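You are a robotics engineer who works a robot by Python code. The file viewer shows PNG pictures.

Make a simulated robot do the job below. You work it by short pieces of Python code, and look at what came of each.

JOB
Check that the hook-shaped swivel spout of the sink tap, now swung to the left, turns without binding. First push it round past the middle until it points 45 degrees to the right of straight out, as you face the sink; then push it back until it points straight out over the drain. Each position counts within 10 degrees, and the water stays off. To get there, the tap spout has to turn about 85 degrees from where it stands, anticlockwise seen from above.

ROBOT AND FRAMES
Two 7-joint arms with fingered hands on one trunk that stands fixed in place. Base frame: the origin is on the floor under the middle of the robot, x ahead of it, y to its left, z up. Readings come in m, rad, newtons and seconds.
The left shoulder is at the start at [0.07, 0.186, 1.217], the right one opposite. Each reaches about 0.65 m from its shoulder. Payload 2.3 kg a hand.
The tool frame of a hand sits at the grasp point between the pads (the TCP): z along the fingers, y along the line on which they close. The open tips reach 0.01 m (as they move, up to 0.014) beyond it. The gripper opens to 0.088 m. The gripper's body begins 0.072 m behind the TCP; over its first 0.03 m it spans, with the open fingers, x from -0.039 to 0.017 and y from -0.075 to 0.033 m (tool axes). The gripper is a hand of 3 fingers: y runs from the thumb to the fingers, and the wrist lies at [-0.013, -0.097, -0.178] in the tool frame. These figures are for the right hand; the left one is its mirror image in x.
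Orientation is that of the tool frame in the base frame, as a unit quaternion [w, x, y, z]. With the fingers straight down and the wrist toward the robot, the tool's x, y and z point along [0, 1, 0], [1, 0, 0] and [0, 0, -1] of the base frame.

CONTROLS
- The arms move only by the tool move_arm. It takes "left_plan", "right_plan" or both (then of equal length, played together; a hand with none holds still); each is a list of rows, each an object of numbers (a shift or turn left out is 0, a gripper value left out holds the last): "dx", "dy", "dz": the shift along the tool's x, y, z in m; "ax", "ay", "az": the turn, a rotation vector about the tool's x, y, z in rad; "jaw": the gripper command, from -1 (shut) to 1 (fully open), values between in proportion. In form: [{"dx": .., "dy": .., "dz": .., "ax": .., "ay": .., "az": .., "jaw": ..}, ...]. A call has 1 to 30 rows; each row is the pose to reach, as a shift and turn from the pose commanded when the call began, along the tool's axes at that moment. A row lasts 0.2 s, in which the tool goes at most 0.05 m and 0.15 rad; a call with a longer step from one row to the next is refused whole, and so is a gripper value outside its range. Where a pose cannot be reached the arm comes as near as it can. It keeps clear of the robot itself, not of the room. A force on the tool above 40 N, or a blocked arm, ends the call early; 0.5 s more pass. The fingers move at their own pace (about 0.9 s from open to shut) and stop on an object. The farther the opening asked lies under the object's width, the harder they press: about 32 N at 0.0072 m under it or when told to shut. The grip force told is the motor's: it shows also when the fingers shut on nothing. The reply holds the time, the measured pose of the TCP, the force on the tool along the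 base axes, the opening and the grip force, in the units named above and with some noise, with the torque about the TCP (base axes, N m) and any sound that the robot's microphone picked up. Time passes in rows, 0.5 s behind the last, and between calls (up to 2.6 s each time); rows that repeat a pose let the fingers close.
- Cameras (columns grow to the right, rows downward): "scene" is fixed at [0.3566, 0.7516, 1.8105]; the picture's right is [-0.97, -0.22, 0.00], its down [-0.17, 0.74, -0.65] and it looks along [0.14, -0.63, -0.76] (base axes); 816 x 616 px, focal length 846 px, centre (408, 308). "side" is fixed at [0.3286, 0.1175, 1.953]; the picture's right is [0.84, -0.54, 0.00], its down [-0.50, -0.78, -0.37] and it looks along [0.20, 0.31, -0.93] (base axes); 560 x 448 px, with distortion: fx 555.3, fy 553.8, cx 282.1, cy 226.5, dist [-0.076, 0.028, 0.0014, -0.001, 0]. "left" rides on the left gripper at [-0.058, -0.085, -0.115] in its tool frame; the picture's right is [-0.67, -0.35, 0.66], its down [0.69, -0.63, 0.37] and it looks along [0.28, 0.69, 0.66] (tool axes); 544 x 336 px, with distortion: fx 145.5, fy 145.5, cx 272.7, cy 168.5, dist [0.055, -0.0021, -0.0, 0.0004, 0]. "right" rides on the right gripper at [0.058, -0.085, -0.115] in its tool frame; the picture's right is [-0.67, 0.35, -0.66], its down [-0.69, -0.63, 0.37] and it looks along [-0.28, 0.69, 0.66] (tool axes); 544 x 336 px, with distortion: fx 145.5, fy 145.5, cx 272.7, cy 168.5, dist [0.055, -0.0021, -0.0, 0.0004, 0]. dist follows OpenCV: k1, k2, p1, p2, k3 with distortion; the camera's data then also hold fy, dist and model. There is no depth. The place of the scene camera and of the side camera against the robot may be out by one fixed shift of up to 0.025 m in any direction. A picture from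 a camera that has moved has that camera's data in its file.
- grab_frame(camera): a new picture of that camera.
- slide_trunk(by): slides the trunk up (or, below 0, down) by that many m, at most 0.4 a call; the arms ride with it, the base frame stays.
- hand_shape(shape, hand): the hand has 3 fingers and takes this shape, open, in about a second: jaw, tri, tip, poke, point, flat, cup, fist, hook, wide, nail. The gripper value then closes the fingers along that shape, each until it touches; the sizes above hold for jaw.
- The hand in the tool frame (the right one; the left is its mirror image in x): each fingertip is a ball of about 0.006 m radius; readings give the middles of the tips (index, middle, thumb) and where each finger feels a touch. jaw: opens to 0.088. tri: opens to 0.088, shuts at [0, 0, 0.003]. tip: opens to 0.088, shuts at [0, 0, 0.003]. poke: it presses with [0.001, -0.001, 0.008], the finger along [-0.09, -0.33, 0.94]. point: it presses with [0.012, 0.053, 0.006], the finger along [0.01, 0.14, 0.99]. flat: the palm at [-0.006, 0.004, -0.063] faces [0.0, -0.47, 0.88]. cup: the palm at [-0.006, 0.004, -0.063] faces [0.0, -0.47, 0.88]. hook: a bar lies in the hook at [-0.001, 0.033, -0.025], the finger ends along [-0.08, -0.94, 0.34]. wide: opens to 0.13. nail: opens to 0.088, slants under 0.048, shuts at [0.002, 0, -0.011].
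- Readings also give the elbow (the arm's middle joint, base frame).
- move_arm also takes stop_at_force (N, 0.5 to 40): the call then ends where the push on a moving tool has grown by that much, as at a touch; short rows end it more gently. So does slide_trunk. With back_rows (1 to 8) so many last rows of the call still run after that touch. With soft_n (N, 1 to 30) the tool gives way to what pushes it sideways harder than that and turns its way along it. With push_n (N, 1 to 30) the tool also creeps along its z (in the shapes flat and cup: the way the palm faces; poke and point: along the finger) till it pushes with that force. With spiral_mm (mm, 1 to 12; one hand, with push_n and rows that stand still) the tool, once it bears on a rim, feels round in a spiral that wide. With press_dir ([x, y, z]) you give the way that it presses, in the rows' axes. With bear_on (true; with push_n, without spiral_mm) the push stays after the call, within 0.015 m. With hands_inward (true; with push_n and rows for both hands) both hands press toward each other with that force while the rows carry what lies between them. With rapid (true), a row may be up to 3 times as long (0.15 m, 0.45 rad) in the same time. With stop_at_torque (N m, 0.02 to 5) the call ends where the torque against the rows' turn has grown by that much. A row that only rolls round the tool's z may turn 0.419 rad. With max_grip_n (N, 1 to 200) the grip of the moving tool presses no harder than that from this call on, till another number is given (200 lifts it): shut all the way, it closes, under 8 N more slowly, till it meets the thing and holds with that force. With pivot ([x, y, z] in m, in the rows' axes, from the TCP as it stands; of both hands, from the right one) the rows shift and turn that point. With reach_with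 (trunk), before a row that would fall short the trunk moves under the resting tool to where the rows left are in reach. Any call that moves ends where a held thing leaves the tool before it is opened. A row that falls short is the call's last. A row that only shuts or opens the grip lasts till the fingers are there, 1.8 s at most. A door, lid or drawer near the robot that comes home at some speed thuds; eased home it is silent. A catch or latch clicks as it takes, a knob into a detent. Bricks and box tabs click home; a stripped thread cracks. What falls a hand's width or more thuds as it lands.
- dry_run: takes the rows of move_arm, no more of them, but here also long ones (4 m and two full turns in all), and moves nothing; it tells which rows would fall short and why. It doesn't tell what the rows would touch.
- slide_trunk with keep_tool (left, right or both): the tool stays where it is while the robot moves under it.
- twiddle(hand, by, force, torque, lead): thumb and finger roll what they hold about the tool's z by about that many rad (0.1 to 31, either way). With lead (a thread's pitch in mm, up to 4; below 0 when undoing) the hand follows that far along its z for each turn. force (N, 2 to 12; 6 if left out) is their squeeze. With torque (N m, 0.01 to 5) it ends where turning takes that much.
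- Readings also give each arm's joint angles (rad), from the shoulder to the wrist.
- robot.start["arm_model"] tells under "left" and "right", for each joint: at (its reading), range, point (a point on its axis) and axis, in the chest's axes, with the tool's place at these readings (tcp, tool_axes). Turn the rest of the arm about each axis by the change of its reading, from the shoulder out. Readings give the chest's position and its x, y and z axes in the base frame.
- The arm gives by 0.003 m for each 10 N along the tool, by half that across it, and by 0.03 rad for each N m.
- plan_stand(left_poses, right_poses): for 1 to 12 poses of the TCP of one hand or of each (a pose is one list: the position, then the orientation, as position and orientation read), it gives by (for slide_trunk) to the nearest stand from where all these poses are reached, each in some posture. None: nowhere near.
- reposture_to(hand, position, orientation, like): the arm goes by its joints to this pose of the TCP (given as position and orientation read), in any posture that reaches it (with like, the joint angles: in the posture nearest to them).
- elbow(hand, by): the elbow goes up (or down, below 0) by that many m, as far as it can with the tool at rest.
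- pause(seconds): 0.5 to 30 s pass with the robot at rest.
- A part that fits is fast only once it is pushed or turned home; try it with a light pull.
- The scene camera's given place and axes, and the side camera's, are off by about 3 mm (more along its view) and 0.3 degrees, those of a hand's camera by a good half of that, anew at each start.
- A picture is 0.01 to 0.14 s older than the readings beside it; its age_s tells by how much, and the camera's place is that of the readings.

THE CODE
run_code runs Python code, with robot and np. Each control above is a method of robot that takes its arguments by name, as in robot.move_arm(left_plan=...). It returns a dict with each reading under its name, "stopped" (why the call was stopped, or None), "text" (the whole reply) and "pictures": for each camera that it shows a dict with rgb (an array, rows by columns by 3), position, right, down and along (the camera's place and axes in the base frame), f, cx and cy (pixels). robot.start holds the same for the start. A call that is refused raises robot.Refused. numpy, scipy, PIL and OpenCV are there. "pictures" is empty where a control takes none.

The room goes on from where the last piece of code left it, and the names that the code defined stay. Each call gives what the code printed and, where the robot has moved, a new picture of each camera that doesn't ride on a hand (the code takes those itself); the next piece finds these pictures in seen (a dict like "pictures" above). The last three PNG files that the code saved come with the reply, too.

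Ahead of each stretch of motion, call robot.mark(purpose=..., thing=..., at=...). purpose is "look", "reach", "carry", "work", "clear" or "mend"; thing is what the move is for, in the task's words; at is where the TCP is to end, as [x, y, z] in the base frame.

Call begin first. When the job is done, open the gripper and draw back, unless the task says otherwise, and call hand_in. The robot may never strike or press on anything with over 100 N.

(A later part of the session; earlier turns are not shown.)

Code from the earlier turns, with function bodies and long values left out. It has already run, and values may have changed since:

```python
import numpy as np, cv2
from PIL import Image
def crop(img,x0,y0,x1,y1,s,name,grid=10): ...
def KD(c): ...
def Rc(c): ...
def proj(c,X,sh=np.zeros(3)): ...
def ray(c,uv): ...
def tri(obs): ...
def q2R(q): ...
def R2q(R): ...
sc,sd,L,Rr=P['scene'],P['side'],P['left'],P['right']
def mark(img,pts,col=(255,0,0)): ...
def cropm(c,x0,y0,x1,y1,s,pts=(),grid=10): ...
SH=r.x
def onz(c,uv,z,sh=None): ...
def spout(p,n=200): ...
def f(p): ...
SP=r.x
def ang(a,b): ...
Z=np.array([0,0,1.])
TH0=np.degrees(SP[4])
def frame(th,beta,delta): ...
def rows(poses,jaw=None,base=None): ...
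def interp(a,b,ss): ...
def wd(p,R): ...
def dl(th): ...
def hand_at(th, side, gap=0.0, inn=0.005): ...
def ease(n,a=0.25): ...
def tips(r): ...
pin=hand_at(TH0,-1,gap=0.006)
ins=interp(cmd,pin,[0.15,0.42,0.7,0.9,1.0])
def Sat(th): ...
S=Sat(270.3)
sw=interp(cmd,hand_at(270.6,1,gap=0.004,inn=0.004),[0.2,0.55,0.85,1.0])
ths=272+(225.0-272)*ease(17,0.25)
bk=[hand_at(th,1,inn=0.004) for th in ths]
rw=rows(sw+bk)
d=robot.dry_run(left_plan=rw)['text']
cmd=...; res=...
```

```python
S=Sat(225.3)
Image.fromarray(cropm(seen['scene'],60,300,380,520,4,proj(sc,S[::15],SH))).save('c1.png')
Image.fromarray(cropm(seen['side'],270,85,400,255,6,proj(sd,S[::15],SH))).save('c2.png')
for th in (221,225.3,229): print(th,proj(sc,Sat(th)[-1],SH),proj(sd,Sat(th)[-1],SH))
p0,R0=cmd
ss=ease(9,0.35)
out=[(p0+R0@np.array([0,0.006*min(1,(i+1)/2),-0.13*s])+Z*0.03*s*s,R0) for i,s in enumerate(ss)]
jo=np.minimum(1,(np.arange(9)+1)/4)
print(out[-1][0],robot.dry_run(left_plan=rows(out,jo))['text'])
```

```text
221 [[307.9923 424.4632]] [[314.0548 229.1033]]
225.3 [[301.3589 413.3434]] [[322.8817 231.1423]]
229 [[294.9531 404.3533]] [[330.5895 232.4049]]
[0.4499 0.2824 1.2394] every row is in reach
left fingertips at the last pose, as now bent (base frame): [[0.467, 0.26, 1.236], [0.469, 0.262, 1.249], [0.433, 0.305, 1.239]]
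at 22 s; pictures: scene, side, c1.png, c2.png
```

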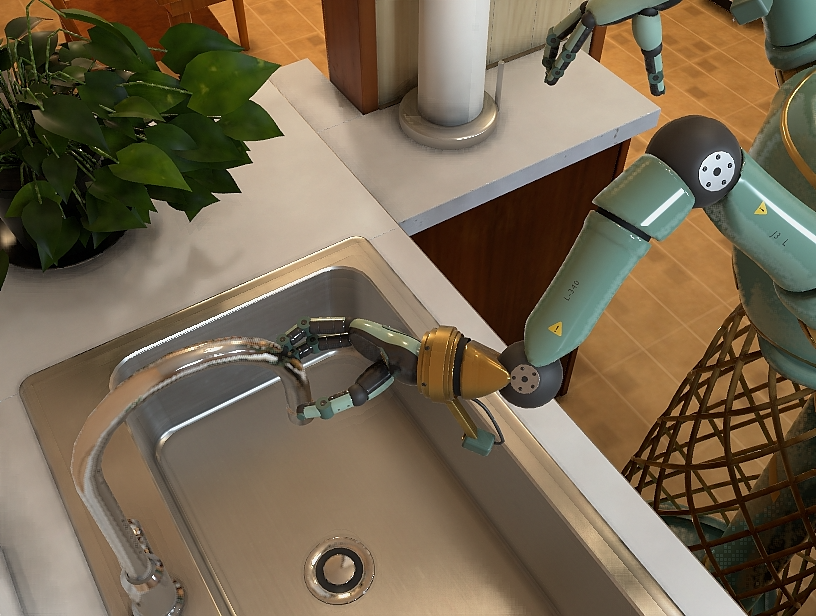

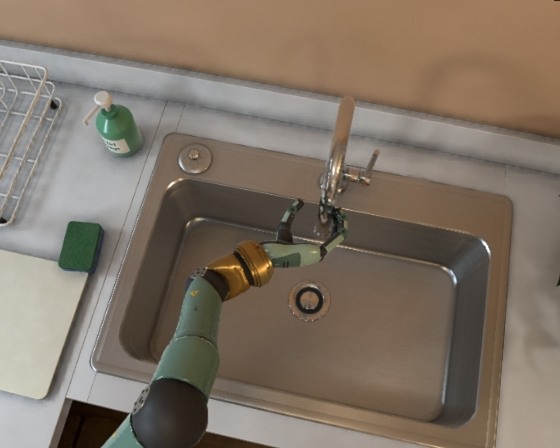

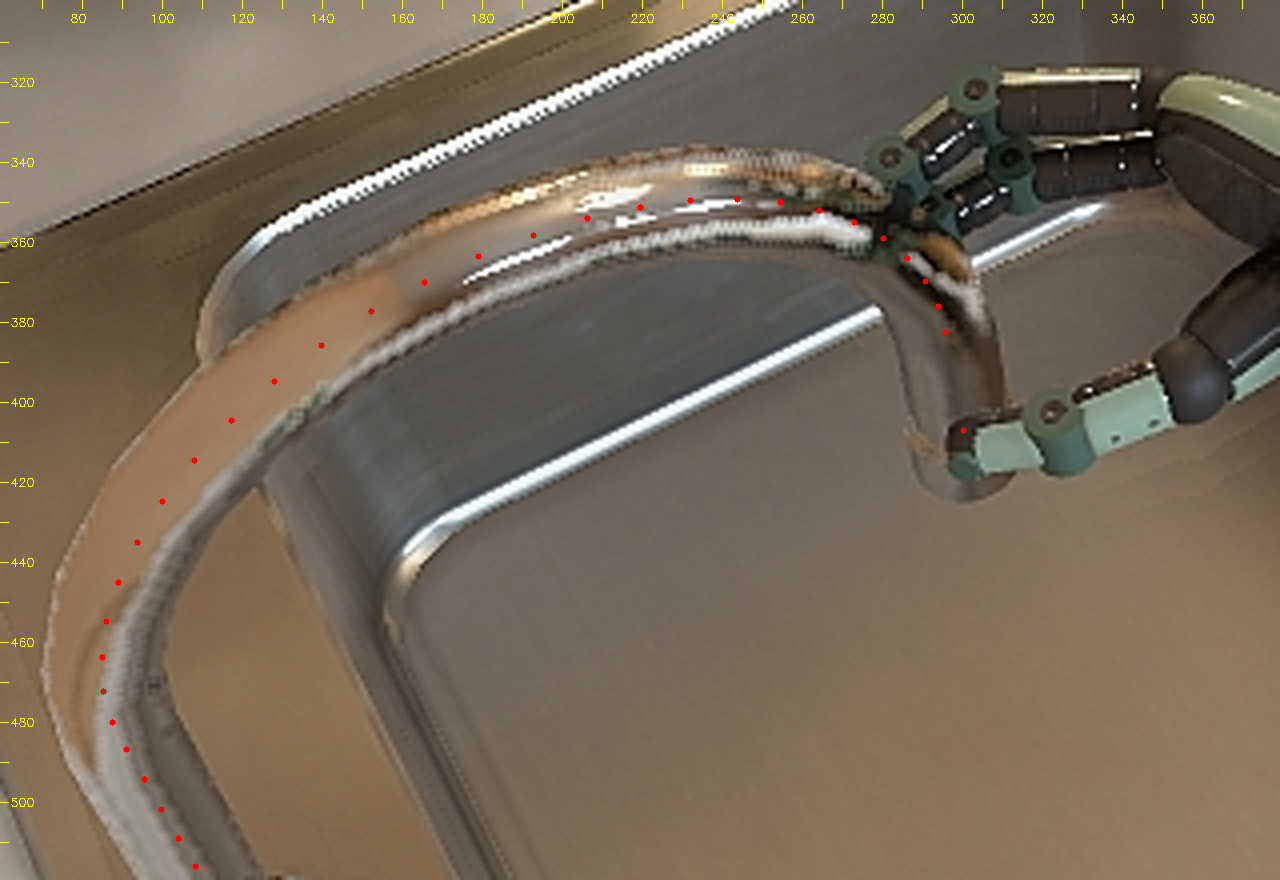

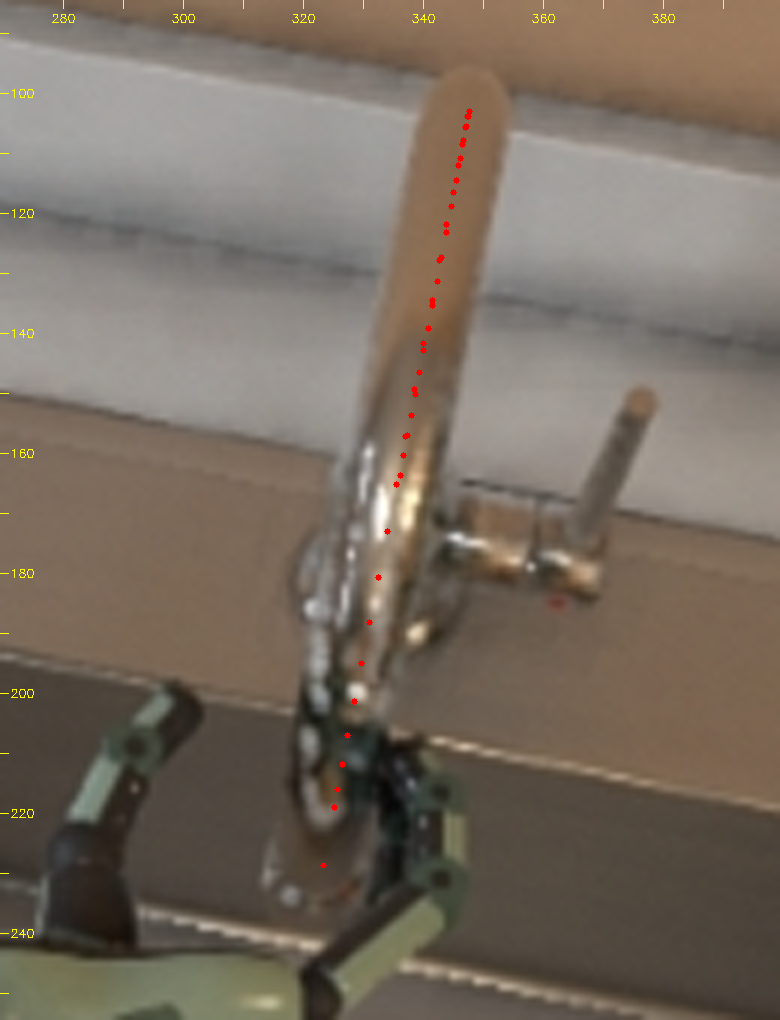

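```python
out=[(p0+R0@np.array([0,0.006*min(1,(i+1)/2),-0.13*s])+np.array([-0.02,0.025,0.03])*s*s,R0) for i,s in enumerate(ss)]
rw=rows(out,jo)
d=robot.dry_run(left_plan=rw)['text'];print(d)
if d.startswith('every row'):
    robot.mark(purpose='clear',thing='tap spout',at=[float(v) for v in out[-1][0]])
    res=robot.move_arm(left_plan=rw);cmd=list(out[-1]);print(res['text'])
    a=robot.grab_frame(camera='scene')['pictures']['scene'];b=robot.grab_frame(camera='side')['pictures']['side']
    Image.fromarray(cropm(a,60,300,380,610,3,proj(sc,S[::15],SH))).save('c1.png')
    Image.fromarray(cropm(b,270,85,400,330,4,proj(sd,S[::15],SH))).save('c2.png')
```

```text
every row is in reach
left fingertips at the last pose, as now bent (base frame): [[0.447, 0.285, 1.236], [0.449, 0.286, 1.249], [0.413, 0.33, 1.239]]
clock: 24.6
left_position: [0.4291, 0.3052, 1.2405]
left_orientation: [-0.196, 0.722, 0.251, 0.614]
left_ft_force: [-0.3, 0.5, 0.4]
left_moment: [-0.02, -0.02, 0.02]
left_finger_gap: 0.0877
left_finger_force: 0.0
left_shape: jaw
left_fingertips: [[-0.0048, 0.0491, 0.0018], [0.0098, 0.0488, 0.0045], [0.0006, -0.0503, 0.0012]]
left_joint angles: [2.82, -0.291, -0.749, 2.449, -0.728, 1.234, -0.705]
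left_elbow: [0.1557, 0.1344, 1.4264]
right_position: [0.3267, 0.0483, 1.3219]
right_orientation: [0.001, 0.708, 0.706, -0.001]
right_ft_force: [0.0, -0.7, 1.2]
right_moment: [0.01, -0.01, -0.01]
right_finger_gap: 0.0875
right_finger_force: 0.1
right_shape: jaw
right_fingertips: [[0.0051, 0.0488, 0.002], [-0.0089, 0.0503, 0.0027], [0.0002, -0.0505, 0.0007]]
right_joint angles: [2.527, -0.042, 1.752, 1.185, 1.801, 1.838, -1.855]
right_elbow: [0.1976, -0.1533, 1.4042]
left joints allow a turn about the tool's z of: [0.175, -0.349]
trunk travel left (down, up): [-0.775, 0.065]
chest position: [0.0048, 0.0021, 1.2181]
chest axes: [[1.0, 0.0, -0.0035], [0.0, 1.0, -0.0016], [0.0035, 0.0016, 1.0]]
at 25 s; pictures: scene, side, c1.png, c2.png
```

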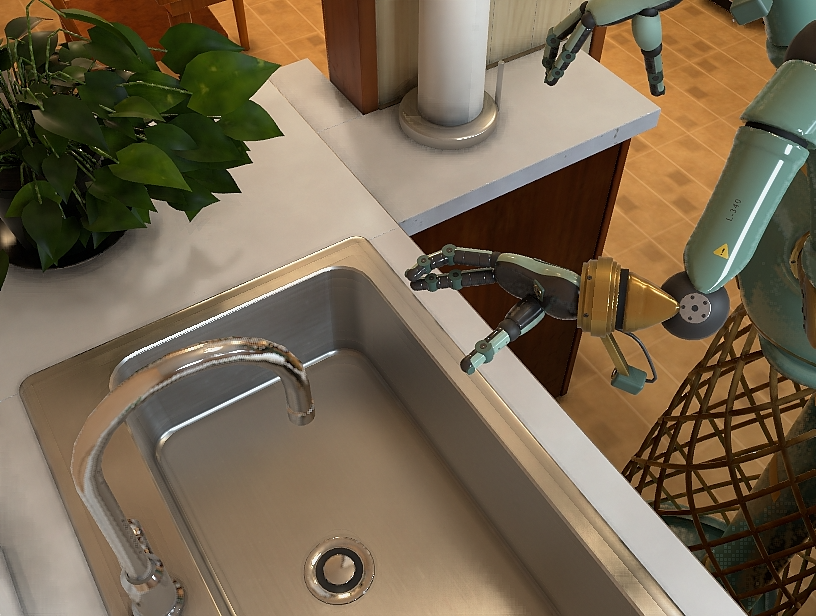

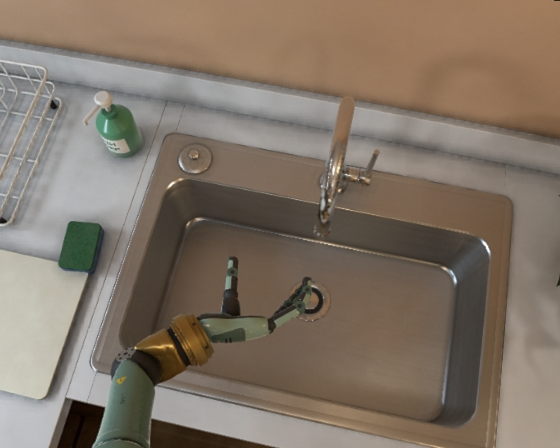

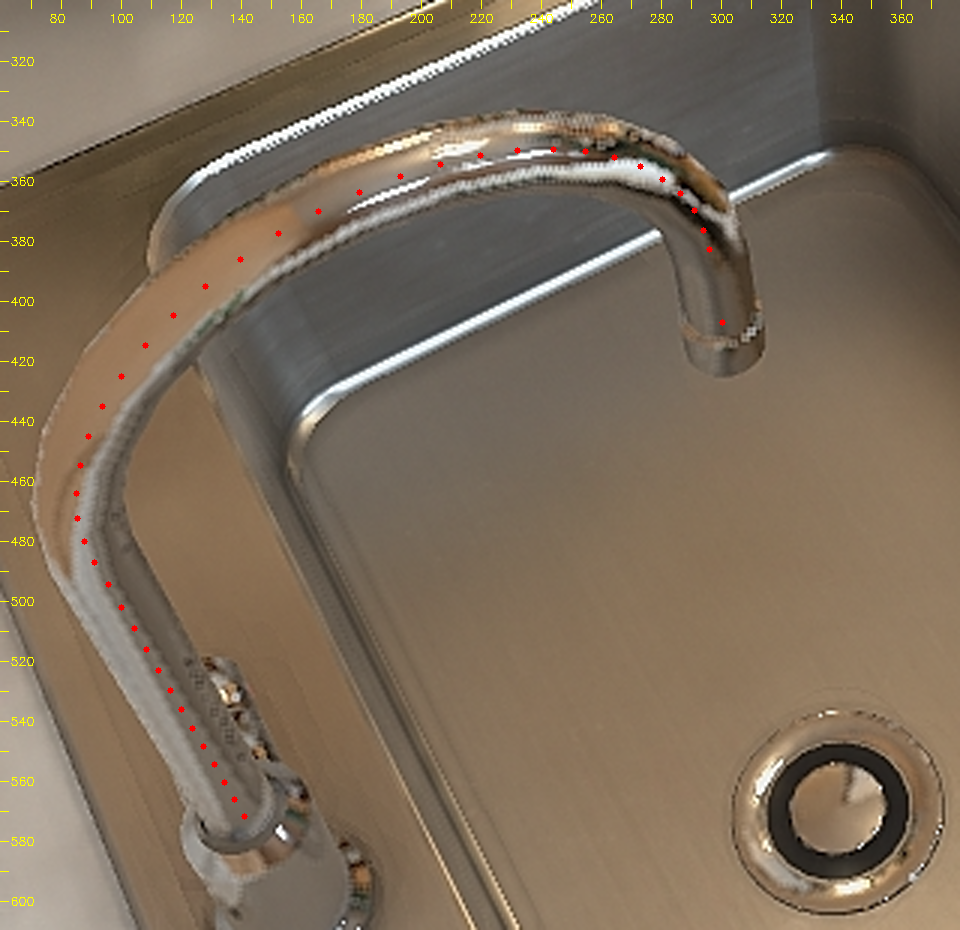

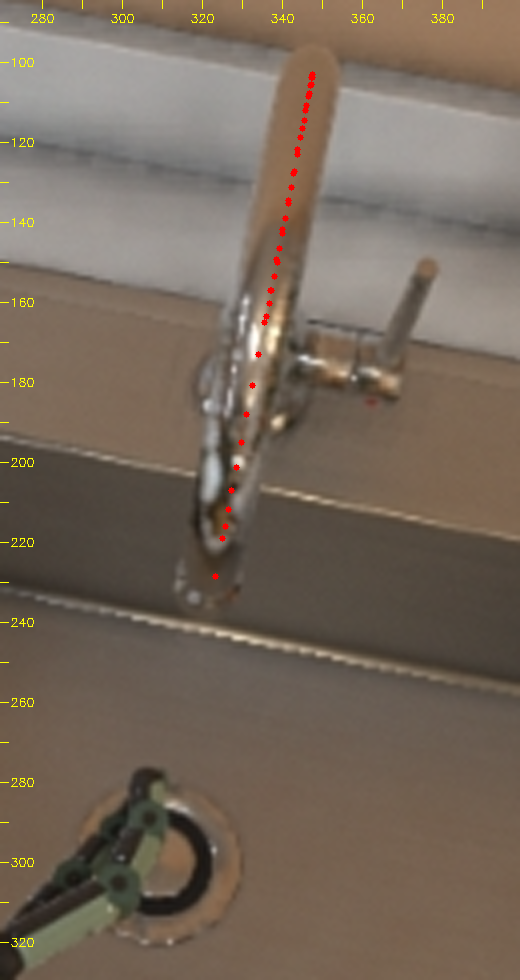

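Request:
hand_in()

```text
Handed in.
```

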